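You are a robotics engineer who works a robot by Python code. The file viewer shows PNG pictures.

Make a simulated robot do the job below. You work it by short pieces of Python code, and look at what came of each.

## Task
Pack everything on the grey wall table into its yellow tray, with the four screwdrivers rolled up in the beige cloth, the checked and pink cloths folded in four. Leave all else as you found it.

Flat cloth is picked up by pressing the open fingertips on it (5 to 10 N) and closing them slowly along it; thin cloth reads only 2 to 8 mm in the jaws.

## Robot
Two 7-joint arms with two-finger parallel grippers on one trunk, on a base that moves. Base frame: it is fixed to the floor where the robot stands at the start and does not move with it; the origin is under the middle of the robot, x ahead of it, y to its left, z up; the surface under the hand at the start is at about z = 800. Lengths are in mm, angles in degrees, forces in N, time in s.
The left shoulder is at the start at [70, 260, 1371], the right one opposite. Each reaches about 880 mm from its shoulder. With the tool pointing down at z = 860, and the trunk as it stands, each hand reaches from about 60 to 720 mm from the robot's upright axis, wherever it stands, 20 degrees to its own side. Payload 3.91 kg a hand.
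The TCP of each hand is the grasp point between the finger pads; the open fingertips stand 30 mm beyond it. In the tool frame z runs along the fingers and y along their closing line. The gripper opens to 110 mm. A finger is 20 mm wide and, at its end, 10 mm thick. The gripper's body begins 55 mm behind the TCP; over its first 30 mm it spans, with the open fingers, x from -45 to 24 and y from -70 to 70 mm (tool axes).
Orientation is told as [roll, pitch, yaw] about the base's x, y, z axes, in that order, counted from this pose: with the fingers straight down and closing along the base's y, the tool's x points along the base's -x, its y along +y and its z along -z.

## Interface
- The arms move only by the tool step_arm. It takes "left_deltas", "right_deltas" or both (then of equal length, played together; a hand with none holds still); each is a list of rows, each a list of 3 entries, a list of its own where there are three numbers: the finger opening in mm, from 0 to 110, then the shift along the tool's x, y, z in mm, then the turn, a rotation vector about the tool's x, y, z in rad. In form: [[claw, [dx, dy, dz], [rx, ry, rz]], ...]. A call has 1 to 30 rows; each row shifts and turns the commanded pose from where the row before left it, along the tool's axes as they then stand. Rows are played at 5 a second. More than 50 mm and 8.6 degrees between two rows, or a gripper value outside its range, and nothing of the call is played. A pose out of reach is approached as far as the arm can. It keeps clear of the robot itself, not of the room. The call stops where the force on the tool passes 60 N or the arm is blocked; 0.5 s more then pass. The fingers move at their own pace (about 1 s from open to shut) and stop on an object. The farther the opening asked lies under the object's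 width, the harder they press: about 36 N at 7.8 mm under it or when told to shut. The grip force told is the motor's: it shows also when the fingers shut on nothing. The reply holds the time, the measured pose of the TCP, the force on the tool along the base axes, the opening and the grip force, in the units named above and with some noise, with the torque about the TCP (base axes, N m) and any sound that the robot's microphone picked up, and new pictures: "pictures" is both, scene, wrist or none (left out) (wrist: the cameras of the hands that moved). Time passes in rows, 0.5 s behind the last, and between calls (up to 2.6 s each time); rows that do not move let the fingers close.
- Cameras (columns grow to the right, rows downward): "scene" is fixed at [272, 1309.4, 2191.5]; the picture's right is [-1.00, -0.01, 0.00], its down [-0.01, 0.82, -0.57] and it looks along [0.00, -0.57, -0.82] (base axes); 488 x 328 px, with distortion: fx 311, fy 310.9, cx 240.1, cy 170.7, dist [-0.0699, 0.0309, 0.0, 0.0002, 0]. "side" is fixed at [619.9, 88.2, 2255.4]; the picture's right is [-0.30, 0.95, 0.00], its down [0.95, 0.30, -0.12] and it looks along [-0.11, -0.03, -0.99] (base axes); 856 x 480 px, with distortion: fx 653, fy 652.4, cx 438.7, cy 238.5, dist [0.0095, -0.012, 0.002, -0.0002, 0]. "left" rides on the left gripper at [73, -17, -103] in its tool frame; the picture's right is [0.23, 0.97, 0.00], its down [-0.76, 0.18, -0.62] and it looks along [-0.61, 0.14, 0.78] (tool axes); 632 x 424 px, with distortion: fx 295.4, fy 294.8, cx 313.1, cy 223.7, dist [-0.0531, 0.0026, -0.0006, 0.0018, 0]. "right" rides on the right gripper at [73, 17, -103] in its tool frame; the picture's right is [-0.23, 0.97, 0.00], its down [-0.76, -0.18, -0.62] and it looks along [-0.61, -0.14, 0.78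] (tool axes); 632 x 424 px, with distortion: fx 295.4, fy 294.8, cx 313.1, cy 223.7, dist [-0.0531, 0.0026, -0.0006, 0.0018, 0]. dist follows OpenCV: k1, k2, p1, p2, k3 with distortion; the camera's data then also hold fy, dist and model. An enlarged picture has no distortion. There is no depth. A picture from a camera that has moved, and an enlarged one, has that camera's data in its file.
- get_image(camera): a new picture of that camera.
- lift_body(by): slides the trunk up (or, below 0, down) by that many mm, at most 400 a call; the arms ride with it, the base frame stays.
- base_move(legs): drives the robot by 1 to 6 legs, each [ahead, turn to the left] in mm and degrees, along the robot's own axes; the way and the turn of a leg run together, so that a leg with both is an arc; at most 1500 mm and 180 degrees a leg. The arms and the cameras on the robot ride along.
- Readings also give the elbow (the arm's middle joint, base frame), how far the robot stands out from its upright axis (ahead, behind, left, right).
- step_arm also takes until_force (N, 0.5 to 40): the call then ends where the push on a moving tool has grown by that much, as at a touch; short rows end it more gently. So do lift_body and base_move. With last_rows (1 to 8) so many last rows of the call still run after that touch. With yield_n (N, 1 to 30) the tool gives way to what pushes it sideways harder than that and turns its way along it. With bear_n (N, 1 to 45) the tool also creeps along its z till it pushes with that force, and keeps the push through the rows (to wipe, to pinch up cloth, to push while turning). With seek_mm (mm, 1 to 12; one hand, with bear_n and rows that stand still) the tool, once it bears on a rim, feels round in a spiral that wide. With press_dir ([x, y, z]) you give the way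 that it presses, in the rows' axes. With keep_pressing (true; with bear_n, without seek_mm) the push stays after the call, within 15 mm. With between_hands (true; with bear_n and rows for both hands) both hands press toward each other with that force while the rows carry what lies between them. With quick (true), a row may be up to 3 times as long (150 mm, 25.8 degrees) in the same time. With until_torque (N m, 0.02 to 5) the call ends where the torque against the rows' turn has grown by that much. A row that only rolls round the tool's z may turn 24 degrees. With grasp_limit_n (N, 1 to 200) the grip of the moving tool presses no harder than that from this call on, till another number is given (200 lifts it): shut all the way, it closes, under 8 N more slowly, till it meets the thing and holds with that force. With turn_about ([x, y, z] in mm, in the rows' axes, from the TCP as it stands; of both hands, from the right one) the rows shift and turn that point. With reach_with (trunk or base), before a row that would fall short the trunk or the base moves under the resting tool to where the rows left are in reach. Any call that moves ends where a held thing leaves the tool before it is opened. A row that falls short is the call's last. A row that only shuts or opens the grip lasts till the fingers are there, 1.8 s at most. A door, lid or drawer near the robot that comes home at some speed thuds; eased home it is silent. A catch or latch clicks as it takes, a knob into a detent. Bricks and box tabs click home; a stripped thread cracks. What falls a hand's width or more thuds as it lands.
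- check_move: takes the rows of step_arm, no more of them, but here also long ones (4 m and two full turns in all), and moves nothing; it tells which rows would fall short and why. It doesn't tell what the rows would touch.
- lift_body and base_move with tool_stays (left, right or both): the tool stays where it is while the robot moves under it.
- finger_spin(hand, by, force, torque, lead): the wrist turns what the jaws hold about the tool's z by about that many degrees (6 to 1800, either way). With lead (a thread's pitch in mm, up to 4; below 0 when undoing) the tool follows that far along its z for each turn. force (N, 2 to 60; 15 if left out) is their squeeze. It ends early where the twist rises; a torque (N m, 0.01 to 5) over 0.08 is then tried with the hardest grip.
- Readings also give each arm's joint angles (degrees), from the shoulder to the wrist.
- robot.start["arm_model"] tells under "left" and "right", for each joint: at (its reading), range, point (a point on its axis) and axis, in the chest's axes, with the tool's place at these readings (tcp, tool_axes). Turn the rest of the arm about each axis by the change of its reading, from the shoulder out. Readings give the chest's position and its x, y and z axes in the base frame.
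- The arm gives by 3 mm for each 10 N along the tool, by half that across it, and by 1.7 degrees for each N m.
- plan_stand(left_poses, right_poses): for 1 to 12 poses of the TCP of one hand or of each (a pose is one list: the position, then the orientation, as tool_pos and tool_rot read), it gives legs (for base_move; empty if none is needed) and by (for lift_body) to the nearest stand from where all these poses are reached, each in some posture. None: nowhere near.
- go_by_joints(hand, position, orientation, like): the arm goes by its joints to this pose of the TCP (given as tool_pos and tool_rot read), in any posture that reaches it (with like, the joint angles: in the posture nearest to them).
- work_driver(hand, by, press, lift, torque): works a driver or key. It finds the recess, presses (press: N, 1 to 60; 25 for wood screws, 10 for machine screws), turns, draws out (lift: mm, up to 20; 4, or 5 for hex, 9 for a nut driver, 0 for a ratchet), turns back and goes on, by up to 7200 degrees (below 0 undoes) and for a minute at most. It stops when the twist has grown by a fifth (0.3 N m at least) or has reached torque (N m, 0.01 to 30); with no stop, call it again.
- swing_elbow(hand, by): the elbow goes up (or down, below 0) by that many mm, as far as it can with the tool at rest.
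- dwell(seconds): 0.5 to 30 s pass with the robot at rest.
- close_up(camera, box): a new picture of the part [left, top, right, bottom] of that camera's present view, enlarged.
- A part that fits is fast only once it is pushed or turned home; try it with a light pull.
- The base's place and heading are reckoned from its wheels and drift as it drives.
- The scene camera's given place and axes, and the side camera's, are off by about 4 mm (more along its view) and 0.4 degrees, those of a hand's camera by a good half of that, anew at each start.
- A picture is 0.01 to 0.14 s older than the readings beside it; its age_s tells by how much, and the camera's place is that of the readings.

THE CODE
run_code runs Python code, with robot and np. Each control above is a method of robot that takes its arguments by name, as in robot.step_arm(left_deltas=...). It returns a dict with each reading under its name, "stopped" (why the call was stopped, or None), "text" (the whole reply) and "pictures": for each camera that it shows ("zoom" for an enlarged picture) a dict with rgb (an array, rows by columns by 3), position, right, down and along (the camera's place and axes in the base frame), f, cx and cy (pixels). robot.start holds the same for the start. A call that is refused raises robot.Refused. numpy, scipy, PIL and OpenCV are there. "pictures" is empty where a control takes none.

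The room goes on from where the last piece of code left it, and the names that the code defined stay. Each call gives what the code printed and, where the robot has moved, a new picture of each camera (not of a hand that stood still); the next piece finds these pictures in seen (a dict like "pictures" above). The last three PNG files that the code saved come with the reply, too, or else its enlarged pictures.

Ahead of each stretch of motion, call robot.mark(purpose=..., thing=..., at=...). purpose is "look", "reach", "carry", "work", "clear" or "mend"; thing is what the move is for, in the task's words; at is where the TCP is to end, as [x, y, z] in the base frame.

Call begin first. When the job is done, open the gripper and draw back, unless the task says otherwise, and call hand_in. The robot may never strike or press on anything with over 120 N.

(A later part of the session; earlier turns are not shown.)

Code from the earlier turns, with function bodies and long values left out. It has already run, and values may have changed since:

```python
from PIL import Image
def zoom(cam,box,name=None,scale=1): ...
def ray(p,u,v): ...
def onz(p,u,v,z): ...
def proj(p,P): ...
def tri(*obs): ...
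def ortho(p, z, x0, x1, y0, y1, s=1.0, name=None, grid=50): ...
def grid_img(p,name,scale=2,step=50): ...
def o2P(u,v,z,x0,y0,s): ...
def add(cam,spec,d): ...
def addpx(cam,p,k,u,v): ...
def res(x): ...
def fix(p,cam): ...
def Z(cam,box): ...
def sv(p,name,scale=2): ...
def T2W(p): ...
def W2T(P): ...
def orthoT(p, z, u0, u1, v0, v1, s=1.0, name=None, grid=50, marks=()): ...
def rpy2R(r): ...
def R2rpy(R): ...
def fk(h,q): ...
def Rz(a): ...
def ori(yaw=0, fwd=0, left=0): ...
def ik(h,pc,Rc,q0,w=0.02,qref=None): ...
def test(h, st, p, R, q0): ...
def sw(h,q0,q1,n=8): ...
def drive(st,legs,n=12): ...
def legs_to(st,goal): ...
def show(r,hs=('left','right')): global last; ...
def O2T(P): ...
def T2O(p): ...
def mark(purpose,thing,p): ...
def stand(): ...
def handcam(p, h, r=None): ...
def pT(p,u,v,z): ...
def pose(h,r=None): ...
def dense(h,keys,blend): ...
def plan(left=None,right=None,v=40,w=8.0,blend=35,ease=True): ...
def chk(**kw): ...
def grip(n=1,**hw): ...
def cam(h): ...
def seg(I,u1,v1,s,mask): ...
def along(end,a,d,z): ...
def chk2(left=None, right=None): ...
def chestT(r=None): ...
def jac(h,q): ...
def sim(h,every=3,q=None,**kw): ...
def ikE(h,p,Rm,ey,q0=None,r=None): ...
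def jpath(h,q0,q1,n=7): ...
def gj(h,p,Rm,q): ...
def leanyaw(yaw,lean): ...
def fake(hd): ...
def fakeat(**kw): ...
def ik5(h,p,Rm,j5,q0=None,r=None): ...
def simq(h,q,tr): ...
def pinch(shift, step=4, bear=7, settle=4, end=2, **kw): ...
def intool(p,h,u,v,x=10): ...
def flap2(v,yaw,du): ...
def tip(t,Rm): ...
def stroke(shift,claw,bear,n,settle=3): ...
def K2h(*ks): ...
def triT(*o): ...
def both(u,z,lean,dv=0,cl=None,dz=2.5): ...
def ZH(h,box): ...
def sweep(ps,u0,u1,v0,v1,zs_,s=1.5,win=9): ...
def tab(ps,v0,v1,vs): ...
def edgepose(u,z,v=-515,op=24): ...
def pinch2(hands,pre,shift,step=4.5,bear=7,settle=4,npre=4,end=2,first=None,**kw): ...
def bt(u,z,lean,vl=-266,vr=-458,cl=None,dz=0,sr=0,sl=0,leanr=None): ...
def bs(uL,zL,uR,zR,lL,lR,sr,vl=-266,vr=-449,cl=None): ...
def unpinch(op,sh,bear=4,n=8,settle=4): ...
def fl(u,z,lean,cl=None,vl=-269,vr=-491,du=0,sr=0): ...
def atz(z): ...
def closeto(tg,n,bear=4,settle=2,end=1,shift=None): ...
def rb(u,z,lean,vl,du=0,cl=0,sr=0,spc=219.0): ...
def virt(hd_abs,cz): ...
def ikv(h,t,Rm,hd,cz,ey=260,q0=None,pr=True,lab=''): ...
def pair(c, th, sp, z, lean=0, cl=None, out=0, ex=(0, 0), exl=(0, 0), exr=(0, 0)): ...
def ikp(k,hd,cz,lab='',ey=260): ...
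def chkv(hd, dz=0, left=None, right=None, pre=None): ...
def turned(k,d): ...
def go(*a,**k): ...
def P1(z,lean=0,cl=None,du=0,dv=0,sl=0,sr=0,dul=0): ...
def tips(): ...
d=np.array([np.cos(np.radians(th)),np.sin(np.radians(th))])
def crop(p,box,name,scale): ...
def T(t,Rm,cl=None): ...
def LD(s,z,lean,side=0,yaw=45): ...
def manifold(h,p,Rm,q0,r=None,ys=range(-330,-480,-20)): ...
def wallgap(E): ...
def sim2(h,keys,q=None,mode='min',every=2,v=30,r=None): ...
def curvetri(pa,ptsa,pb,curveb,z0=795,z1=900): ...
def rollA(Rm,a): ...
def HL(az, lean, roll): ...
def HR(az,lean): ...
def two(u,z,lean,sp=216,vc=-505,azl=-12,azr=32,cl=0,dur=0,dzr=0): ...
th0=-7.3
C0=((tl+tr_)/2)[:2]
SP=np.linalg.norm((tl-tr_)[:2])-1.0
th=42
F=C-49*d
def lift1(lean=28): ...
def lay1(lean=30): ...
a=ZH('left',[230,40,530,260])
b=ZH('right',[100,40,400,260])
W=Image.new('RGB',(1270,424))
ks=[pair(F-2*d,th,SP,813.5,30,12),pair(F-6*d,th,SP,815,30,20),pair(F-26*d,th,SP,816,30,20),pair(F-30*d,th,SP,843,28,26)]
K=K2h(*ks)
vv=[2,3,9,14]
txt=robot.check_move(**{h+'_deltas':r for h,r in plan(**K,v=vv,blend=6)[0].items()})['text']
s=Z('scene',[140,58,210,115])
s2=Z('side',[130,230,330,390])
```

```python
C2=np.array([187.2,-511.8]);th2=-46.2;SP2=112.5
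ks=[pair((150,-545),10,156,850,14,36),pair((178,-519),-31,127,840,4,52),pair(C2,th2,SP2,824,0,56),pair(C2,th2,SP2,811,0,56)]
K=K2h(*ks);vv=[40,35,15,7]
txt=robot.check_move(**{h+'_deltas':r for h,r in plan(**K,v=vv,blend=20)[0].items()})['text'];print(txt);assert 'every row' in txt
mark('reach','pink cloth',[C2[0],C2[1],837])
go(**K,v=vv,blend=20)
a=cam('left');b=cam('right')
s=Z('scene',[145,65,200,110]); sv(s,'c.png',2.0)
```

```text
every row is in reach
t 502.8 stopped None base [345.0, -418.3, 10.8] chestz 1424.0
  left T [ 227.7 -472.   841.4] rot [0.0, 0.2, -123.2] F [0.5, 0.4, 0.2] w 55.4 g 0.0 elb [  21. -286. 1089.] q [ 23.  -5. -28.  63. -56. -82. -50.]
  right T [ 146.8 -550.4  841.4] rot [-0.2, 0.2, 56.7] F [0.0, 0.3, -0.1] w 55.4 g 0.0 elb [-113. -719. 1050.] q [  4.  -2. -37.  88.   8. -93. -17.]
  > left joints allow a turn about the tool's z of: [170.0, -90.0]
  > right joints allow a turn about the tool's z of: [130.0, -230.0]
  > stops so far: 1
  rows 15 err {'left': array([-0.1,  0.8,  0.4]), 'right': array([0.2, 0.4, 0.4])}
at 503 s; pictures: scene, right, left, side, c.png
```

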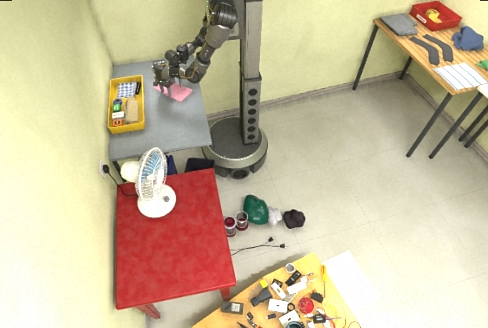

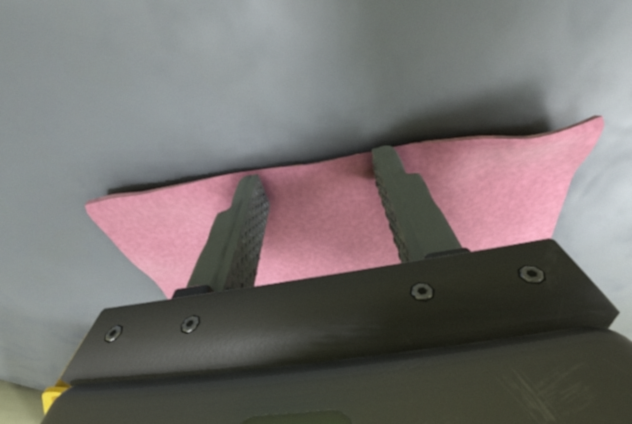

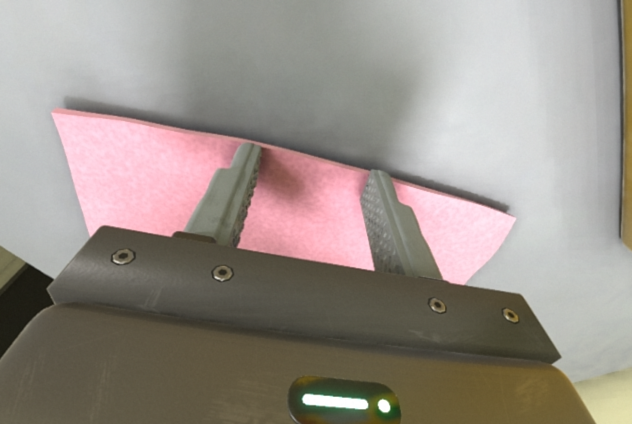

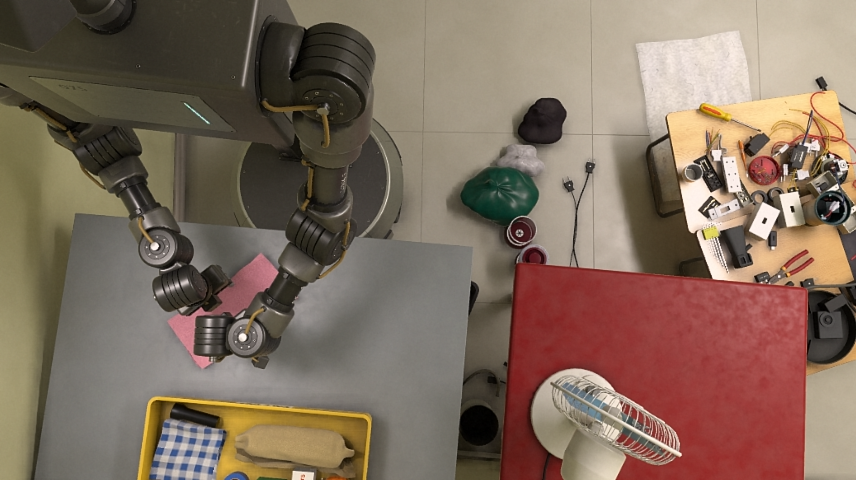

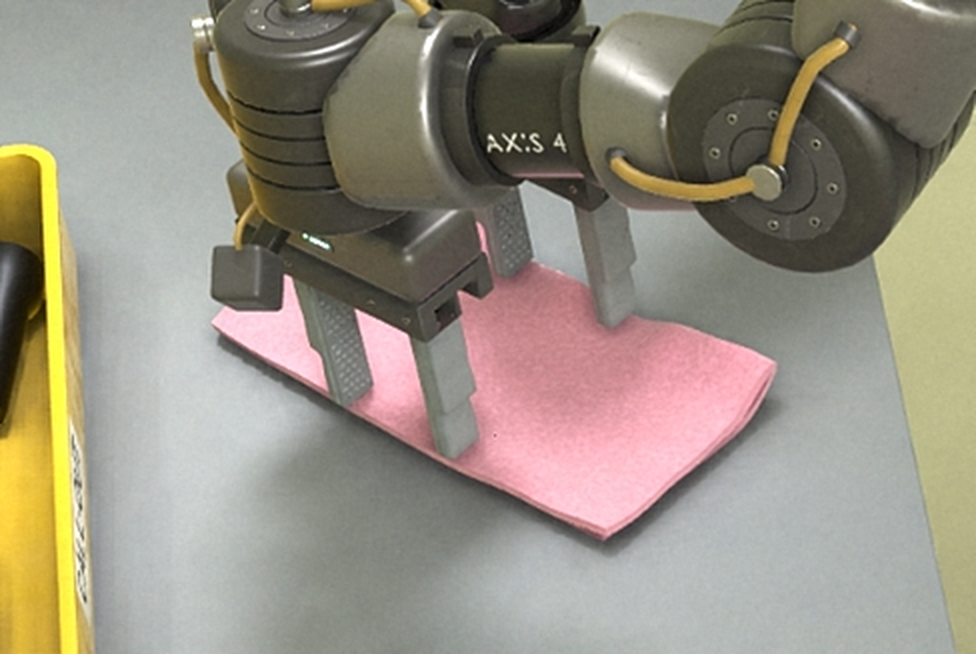

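```python
mark('work','pink cloth',[C2[0],C2[1],835])
pinch({'left':(0,0,0),'right':(0,0,0)},step=5,bear=8,settle=6,end=3)
a=ZH('left',[60,70,520,310]);b=ZH('right',[80,70,580,310])
sv(a,'a.png',1.5);sv(b,'b.png',1.5)
s=Z('scene',[145,65,200,110]); sv(s,'c.png',2.0)
```

```text
t 507.4 stopped None base [345.0, -418.3, 10.8] chestz 1424.1
  left T [ 228.4 -473.5  837.2] rot [0.2, -0.1, -123.3] F [0.8, -0.3, 7.9] w 8.5 g 21.4 elb [  24. -284. 1091.] q [ 24.  -5. -30.  62. -55. -81. -50.]
  right T [ 146.9 -549.7  837.6] rot [-0.4, -0.6, 56.4] F [1.6, 0.8, 6.5] w 8.8 g 21.7 elb [-114. -719. 1049.] q [  4.  -2. -37.  87.   8. -91. -17.]
  > left joints allow a turn about the tool's z of: [210.0, -90.0]
  > right joints allow a turn about the tool's z of: [110.0, -240.0]
  > stops so far: 1
at 507 s; pictures: scene, right, left, side, a.png, b.png, c.png
```

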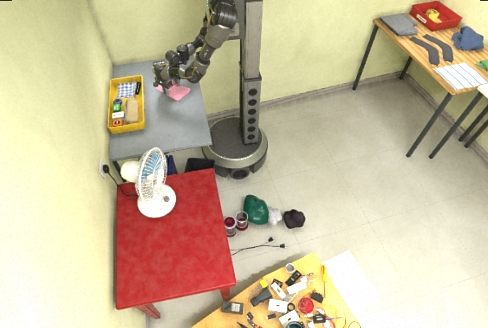

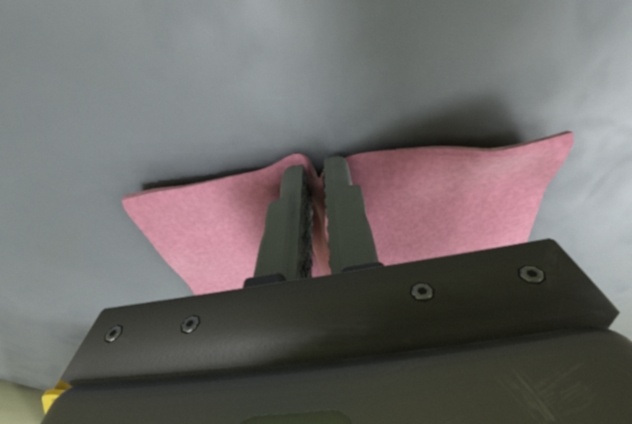

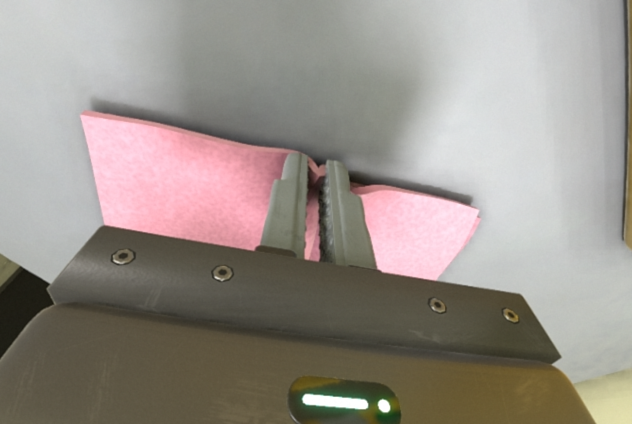

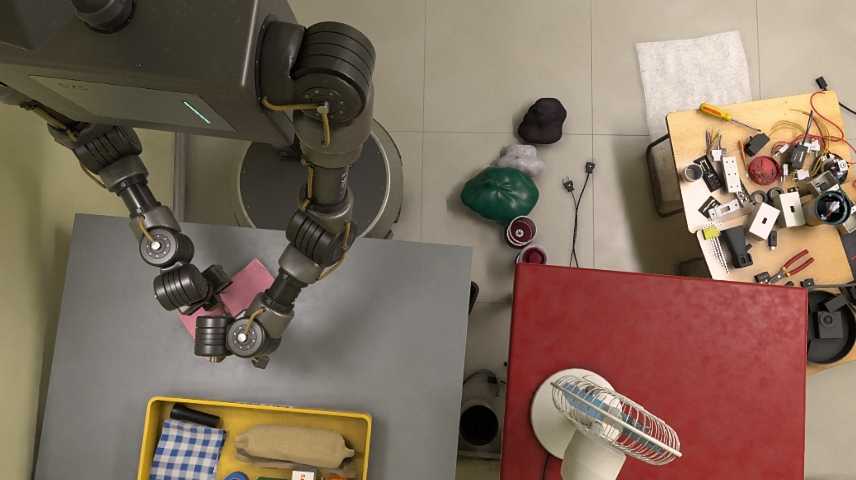

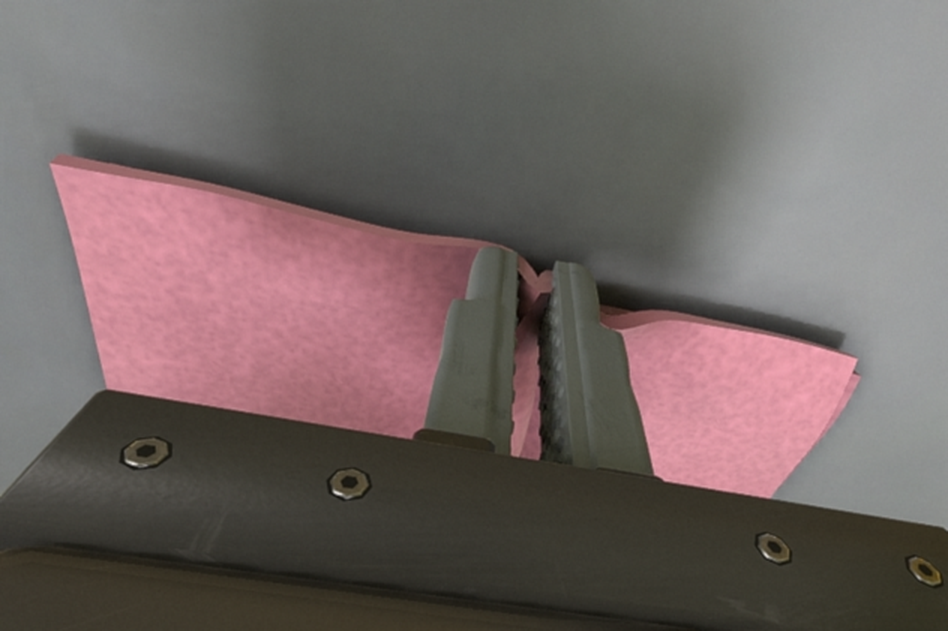

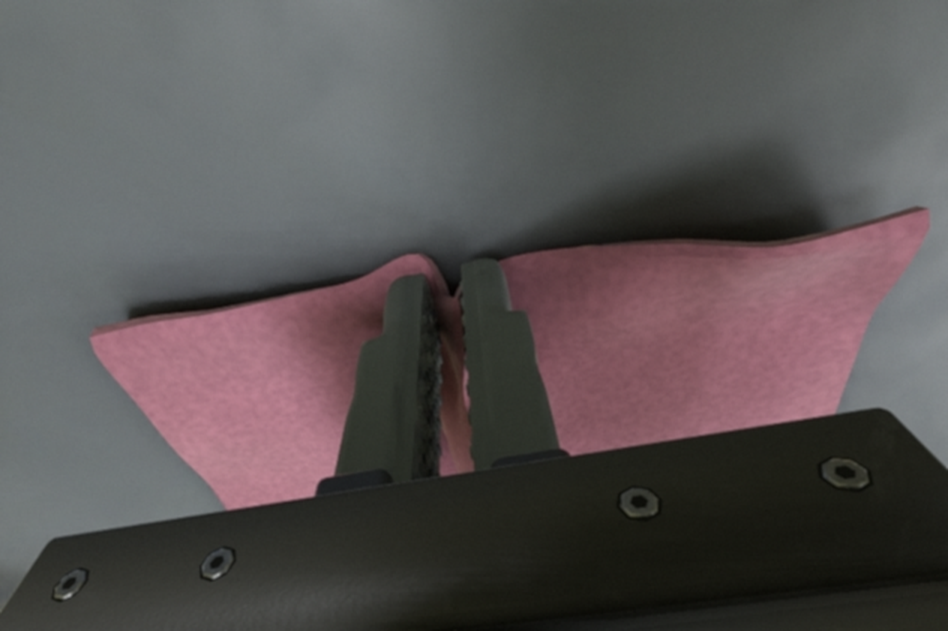

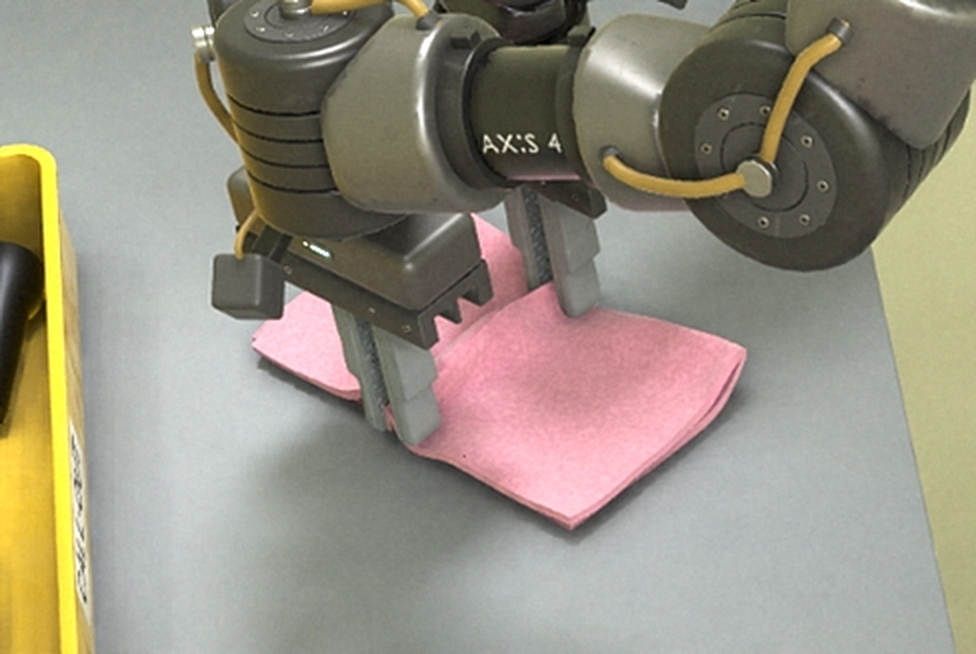

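```python
tl,tr_=tips();C2=((tl+tr_)/2)[:2];SP2=112.0
for nm,p_,px,t_ in(('L near',a,(52,163),tl),('L far',a,(857,358),tl),('R near',b,(928,210),tr_),('R far',b,(92,340),tr_)):
    X=pT(p_,px[0]/1.5,px[1]/1.5,809);print(nm,X,round(float((X-t_)[:2]@np.array([np.cos(np.radians(th2)),np.sin(np.radians(th2))])),1))
ks=[pair(C2,th2,SP2,820,0,0),pair(C2+[5,0],th2,SP2,848,0,0,ex=(6,0)),pair(C2+[20,-2],th2,SP2,885,0,0,ex=(14,0)),pair(C2+[47,-8],th2+5,SP2,928,0,0,ex=(24,0)),pair((300,-548),-12,SP2,975,30,0),pair((345,-562),0,SP2,992,34,0)]
K=K2h(*ks);vv=[5,12,16,20,28,25]
txt=robot.check_move(**{h+'_deltas':r for h,r in plan(**K,v=vv,w=6)[0].items()})['text'];print(txt);assert 'every row' in txt
q=sim2('right',K['right'],every=4)
```

```text
L near [ 159.2 -388.5  809. ] -109.4
L far [ 296.8 -541.3  809. ] 96.1
R near [  63.8 -459.1  809. ] -123.1
R far [ 212.2 -632.7  809. ] 104.9
every row is in reach
0 [ 147. -550.  808.] [  4.  -2. -37.  87.   8. -91. -17.] elb [-115. -719. 1049.] gap 255 wr [  75. -585. 1025.]
4 [ 182. -557.  906.] [ 12.  11. -56. 107.  11. -94.  -2.] elb [ -72. -801. 1060.] gap 168 wr [  60. -610. 1090.]
8 [ 261. -591.  961.] [ 21.  13. -53. 108.   1. -96. -20.] elb [ -18. -817. 1081.] gap 145 wr [ 119. -634. 1130.]
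12 [ 345. -618.  992.] [ 21.   9. -35. 103.  -9. -86. -47.] elb [ -12. -800. 1081.] gap 162 wr [ 172. -671. 1148.]
at 507 s; pictures: scene, side
```

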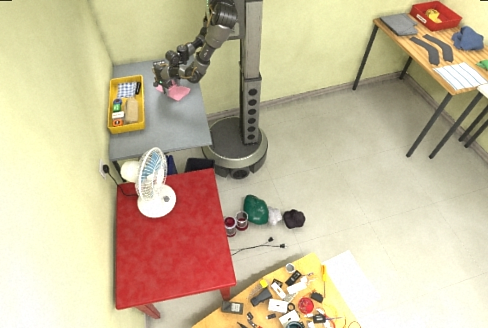

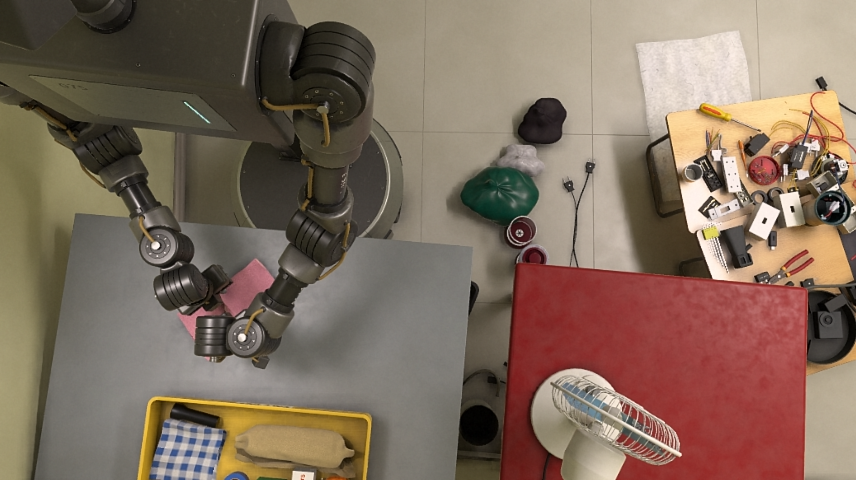

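```python
mark('work','pink cloth',[328,-562,1017])
go(**K,v=vv,w=6,tail=[0,0,0])
a=ZH('left',[150,20,490,290]);b=ZH('right',[150,20,490,290])
W=Image.new('RGB',(1270,424));W.paste(Image.fromarray(a['rgb']),(0,0));W.paste(Image.fromarray(b['rgb']),(638,0));W.save('a.png')
s2=Z('side',[115,360,235,435]); sv(s2,'b.png',1.5)
s=Z('scene',[132,56,164,92]); sv(s,'c.png',2.0)
```

```text
t 512.2 stopped None base [345.0, -418.3, 10.8] chestz 1424.1
  left T [ 327.9 -505.6 1013.3] rot [33.9, 0.3, -77.4] F [-0.4, -0.4, -0.2] w 7.8 g 18.4 elb [  76. -246. 1119.] q [ 34.   2. -51.  90. -30. -89.  -7.]
  right T [ 330.  -617.2 1011.5] rot [-33.4, 0.2, 102.6] F [-0.3, 1.1, -0.3] w 8.2 g 19.3 elb [ -10. -798. 1081.] q [ 21.   9. -34. 102. -12. -86. -45.]
  > left joints allow a turn about the tool's z of: [170.0, -150.0]
  > right joints allow a turn about the tool's z of: [190.0, -260.0]
  > stops so far: 1
  rows 22 err {'left': array([-0.3,  0.4, -3.6]), 'right': array([ 1.7,  0.8, -5.4])}
at 512 s; pictures: scene, right, left, side, a.png, b.png, c.png
```

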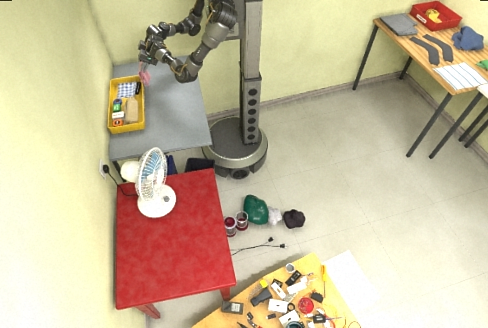

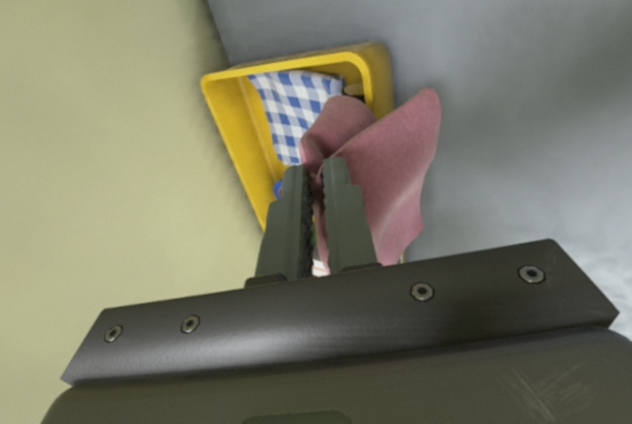

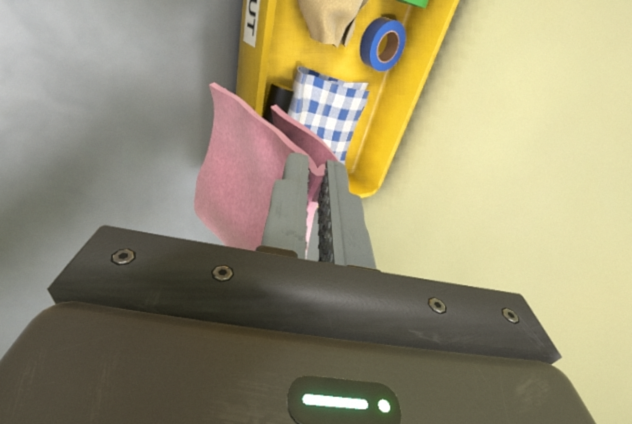

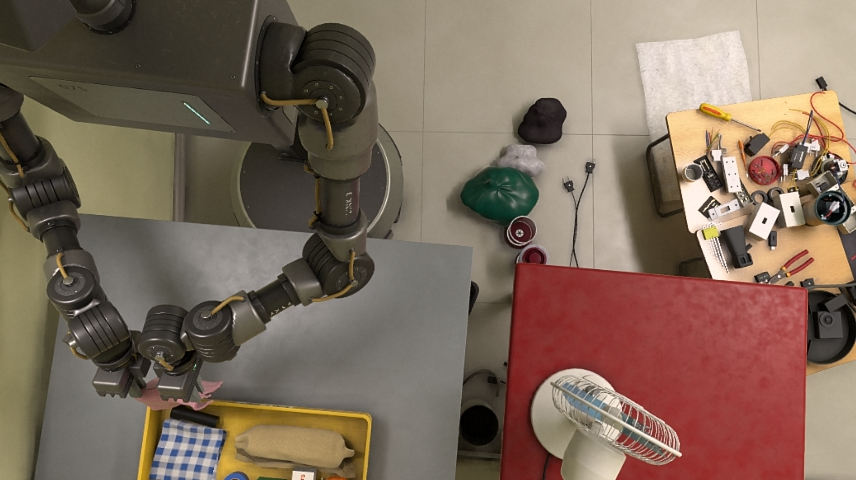

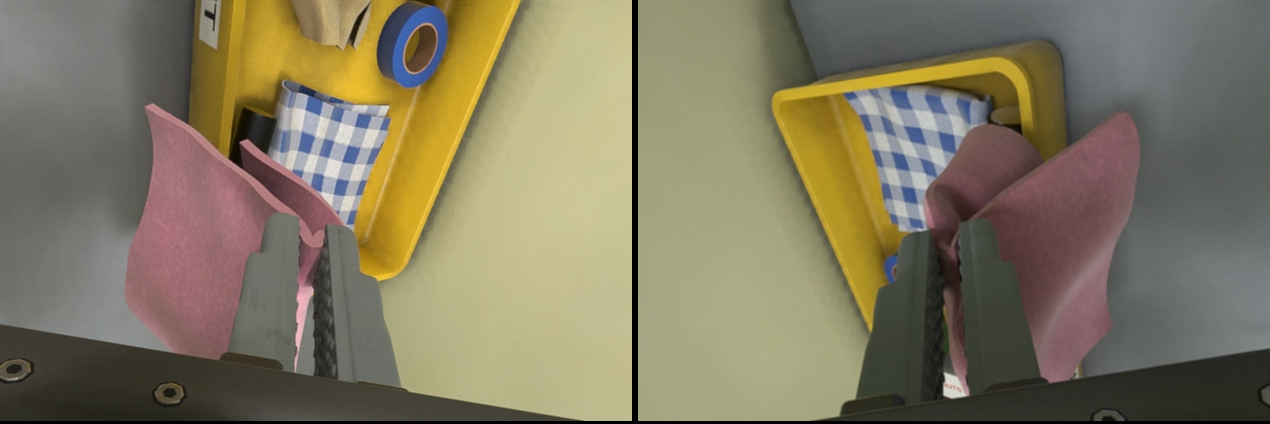

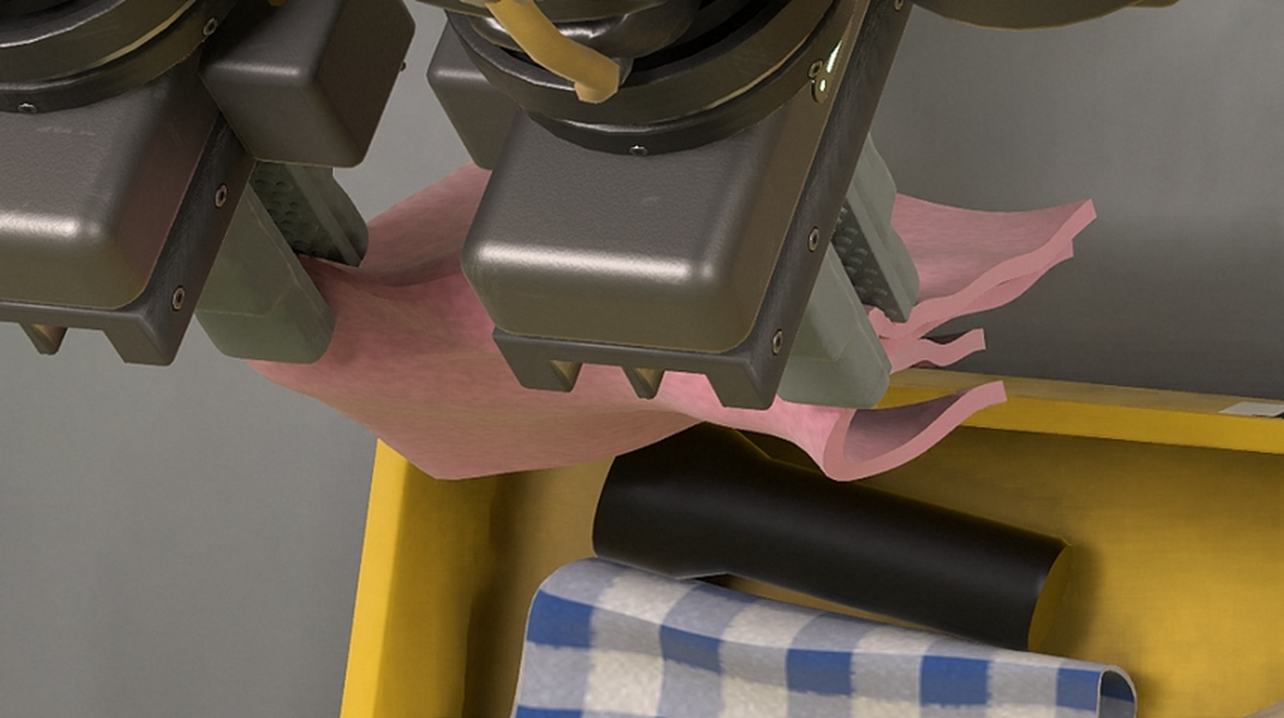

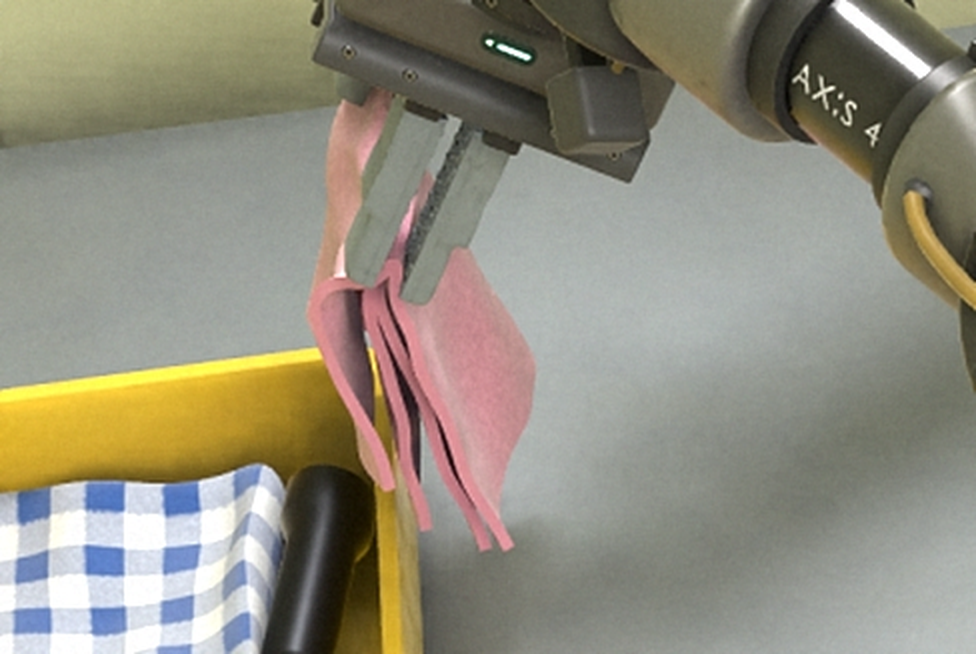

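```python
for nm,p1,p2 in (('near outer',(507,548),(1093,208)),('near inner',(486,550),(1072,245)),('far inner',(426,530),(984,340)),('far outer',(387,490),(1003,392)),('far bulge',(316,305),(840,478))):
    print(nm,triT((s,p1[0]/2,p1[1]/2),(s2,p2[0]/1.5,p2[1]/1.5)))
print('far right',triT((b,1000-638,128),(s2,438/1.5,478/1.5)))
print('near right',triT((b,1124-638,114),(s,470/2,252/2)))
print('near bulge',triT((b,1138-638,165),(s,535/2,375/2)),triT((a,127,290),(s,535/2,375/2)))
print(tips())
s3=Z('side',[135,395,245,480]);s4=Z('scene',[108,74,144,104])
I1=orthoT(s3,812,380,600,-660,-470,3,None,grid=20);I2=orthoT(s4,812,380,600,-660,-470,3,None,grid=20)
W=Image.new('RGB',(I1.width*2+10,I1.height));W.paste(I1,(0,0));W.paste(I2,(I1.width+10,0));W.save('a.png')
```

```text
near outer (array([ 331. , -497.7,  871.9]), [0.1, 0.1])
near inner (array([ 339.4, -502.3,  868.8]), [0.3, 0.3])
far inner (array([ 360.9, -518.8,  868.5]), [0.5, 0.5])
far outer (array([ 367. , -503. ,  900.2]), [0.1, 0.1])
far bulge (array([ 372.9, -508. ,  977.6]), [1.4, 1.4])
far right (array([ 390.9, -623.7,  877.4]), [9.0, 9.0])
near right (array([ 322.4, -631.3,  901.5]), [9.3, 9.3])
near bulge (array([ 315.6, -598. ,  870.6]), [0.9, 0.9]) (array([ 319.2, -606.1,  865.9]), [2.0, 2.0])
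[array([ 344.66026883, -505.44958777,  988.39997278]), array([ 346.47613655, -617.33785613,  986.45471669])]
at 512 s; pictures: a.png
```

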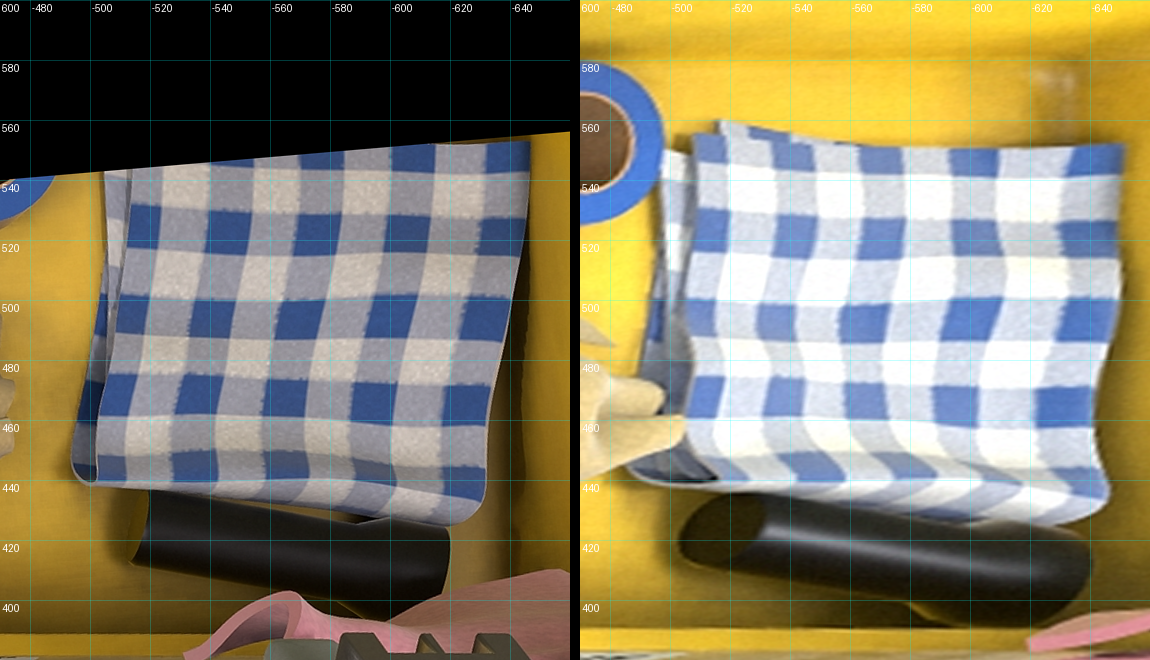

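```python
VC=-562
ks=[pair((440,VC),0,SP2,996,45,0),pair((530,VC),0,SP2,996,55,0)]
K=K2h(*ks);chk(**K,v=26);q=sim2('right',K['right'],every=3)
ks2=[pair((530,VC),0,SP2,945,55,0),pair((572,VC),0,SP2,932,55,0),pair((530,VC),0,SP2,912,48,0),pair((480,VC),0,SP2,868,38,0),pair((445,VC),0,SP2,838,30,0)]
for dz in(-50,-75,-100): chkv(stand()[2],dz,**K2h(*ks2))
```

```text
rows 8
every row is in reach
0 [ 346. -617.  986.] [ 21.   9. -34. 102. -11. -86. -45.] elb [  -9. -799. 1081.] gap 162 wr [ 177. -672. 1145.]
3 [ 425. -618.  994.] [ 31.  14. -46.  90.  -5. -71. -39.] elb [  45. -824. 1117.] gap 130 wr [ 224. -674. 1141.]
6 [ 516. -618.  996.] [ 41.  11. -55.  70.   5. -52. -39.] elb [  94. -807. 1152.] gap 142 wr [ 278. -666. 1124.]
7 [ 530. -618.  996.] [ 42.  10. -56.  66.   7. -49. -39.] elb [ 100. -800. 1157.] gap 149 wr [ 287. -663. 1121.]
every row is in reach
every row is in reach
every row is in reach
at 512 s; pictures: scene, side
```

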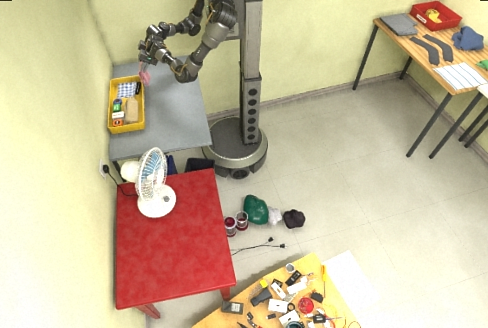

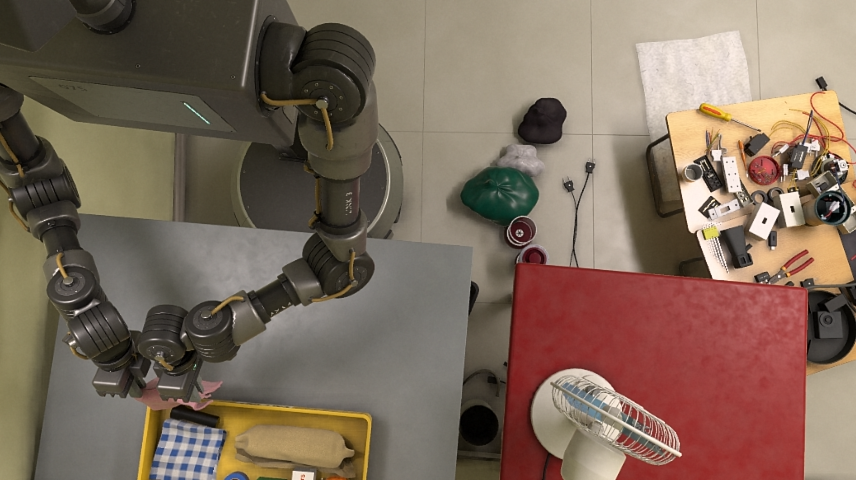

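```python
ks=[pair((430,VC),0,SP2,997,44,0),pair((522,VC),0,SP2,997,55,0)]
mark('carry','pink cloth',[497,VC,965])
go(**K2h(*ks),v=24,quiet=True)
show(robot.lift_body(by=-50))
a=ZH('left',[130,20,490,290]);b=ZH('right',[170,20,530,290])
sv(a,'a.png',1.3);sv(b,'b.png',1.3)
s=Z('scene',[104,64,140,102]); sv(s,'c.png',2.2)
```

```text
rows 9 err {'left': array([-0.1,  0. ,  0.2]), 'right': array([-0.1,  0.4,  0.5])}
t 516.1 stopped None base [345.0, -418.3, 10.8] chestz 1374.2
  left T [ 497.2 -506.6  964.9] rot [55.0, -0.1, -77.3] F [-1.0, -0.3, 0.3] w 7.8 g 18.1 elb [ 169. -267. 1172.] q [ 57.   1. -85.  56.  -4. -56.  -0.]
  right T [ 498.  -617.7  964.8] rot [-54.8, 0.3, 103.0] F [-0.2, 0.4, -0.3] w 7.8 g 18.6 elb [  93. -801. 1100.] q [ 41.  10. -55.  68.   8. -50. -42.]
  > stops so far: 1
at 517 s; pictures: scene, right, left, side, a.png, b.png, c.png
```

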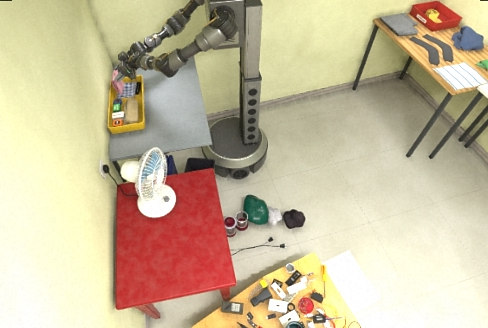

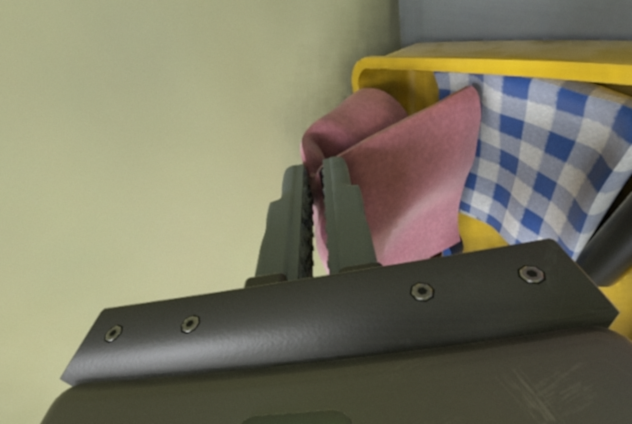

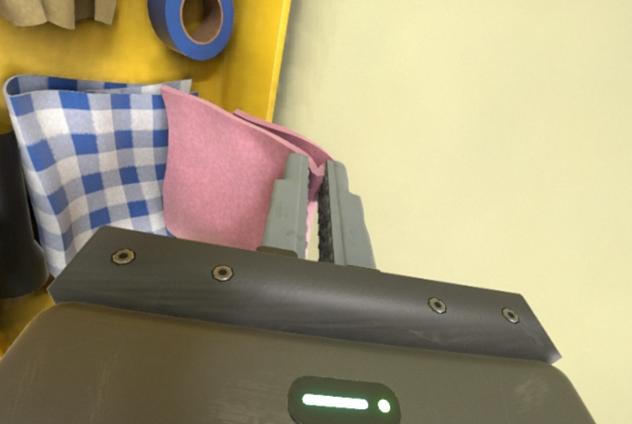

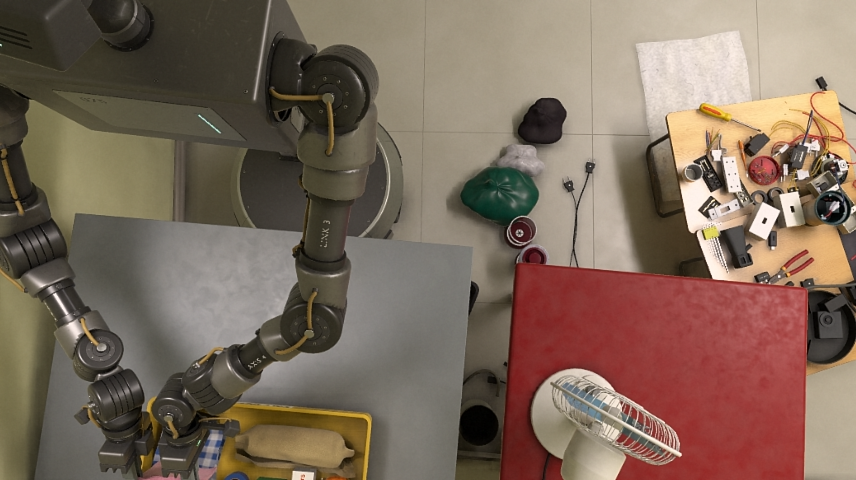

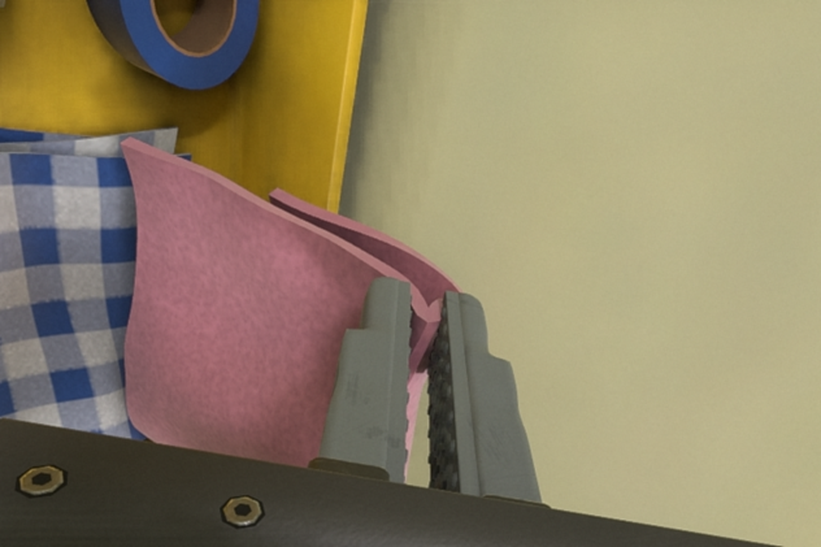

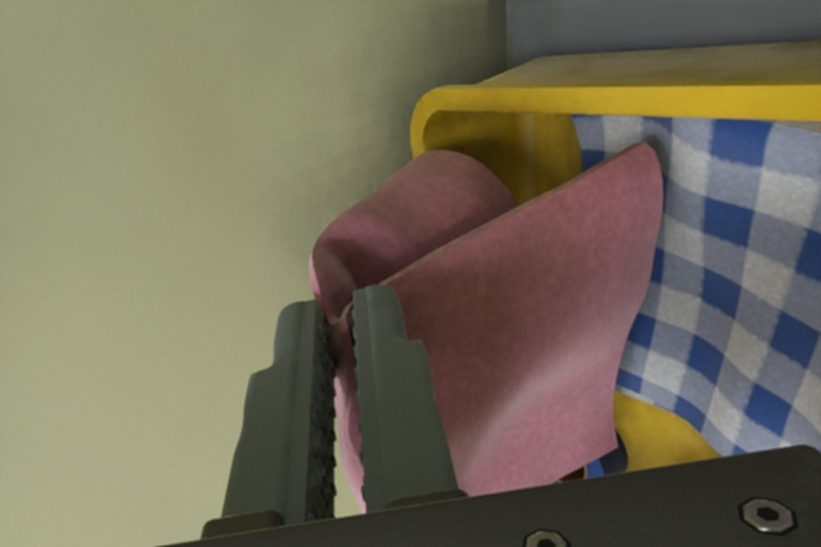

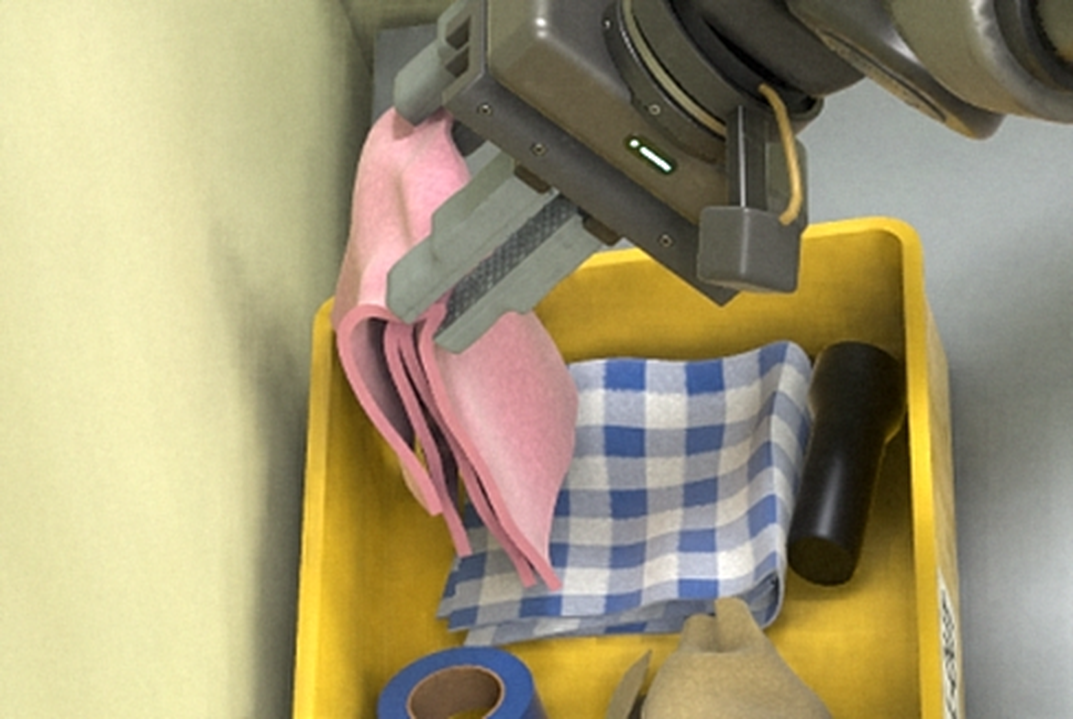

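```python
print('near outer L',triT((s,556/2.2,587/2.2),(a,126/1.3,142/1.3),(b,617/1.3,448/1.3)))
print('far outer L',triT((s,436/2.2,513/2.2),(a,275/1.3,192/1.3)))
print('near right',triT((b,648/1.3,143/1.3),(s,530/2.2,312/2.2)))
print('edge');curvetri(a,np.array([(135,190),(137,250),(131,310),(124,370),(128,415)])/1.3,b,np.array([(617,448),(614,400),(625,350),(645,290),(660,220),(662,170),(648,143)])/1.3,800,900)
print(tips())
```

```text
near outer L (array([ 512.5, -498.4,  833.2]), [1.2, 3.9, 2.7])
far outer L (array([ 543. , -503.1,  869.7]), [2.4, 2.4])
near right (array([ 510.6, -631.8,  845.9]), [6.9, 6.9])
edge
[104. 146.] [ 523. -517.  828.] d 10.47
[105. 192.] [ 513. -531.  842.] d 8.81
[101. 238.] [ 501. -544.  854.] d 1.41
[ 95. 285.] [ 500. -572.  848.] d 0.34
[ 98. 319.] [ 516. -621.  820.] d 0.05
[array([ 521.81448956, -506.5722815 ,  947.69273312]), array([ 522.46656039, -617.67276475,  947.50726756])]
at 517 s; pictures: none, as the robot has not moved
```

```python
ks=[pair((564,VC),0,SP2,942,55,0),pair((561,VC),0,SP2,930,55,0),pair((540,VC),0,SP2,925,54,0),pair((516,VC),0,SP2,915,50,0),pair((482,VC),0,SP2,884,42,0)]
K=K2h(*ks);vv=[14,9,12,12,13]
txt=robot.check_move(**{h+'_deltas':r for h,r in plan(**K,v=vv,blend=5)[0].items()})['text'];print(txt);assert 'every row' in txt
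mark('carry','pink cloth',[427,VC,864])
go(**K,v=vv,blend=5)
a=ZH('left',[130,20,490,290]);b=ZH('right',[170,20,530,290])
sv(a,'a.png',1.3);sv(b,'b.png',1.3)
s=Z('scene',[106,70,142,104]); sv(s,'c.png',2.2)
```

```text
every row is in reach
t 520.5 stopped None base [345.0, -418.3, 10.8] chestz 1374.2
  left T [ 462.5 -505.5  905.3] rot [41.8, 0.0, -77.4] F [-0.5, -0.3, 0.3] w 7.5 g 17.8 elb [ 151. -278. 1148.] q [ 52.  -1. -74.  51. -16. -55.  -1.]
  right T [ 461.6 -617.7  905.8] rot [-42.4, -0.2, 102.9] F [-0.2, 0.8, 0.1] w 7.8 g 17.3 elb [  76. -790. 1084.] q [ 37.   8. -47.  66.  -4. -55. -40.]
  > left joints allow a turn about the tool's z of: [250.0, -120.0]
  > right joints allow a turn about the tool's z of: [90.0, -240.0]
  > stops so far: 1
  rows 13 err {'left': array([ 0.6,  0.5, -1. ]), 'right': array([-0.4,  0.3, -0.5])}
at 521 s; pictures: scene, right, left, side, a.png, b.png, c.png
```

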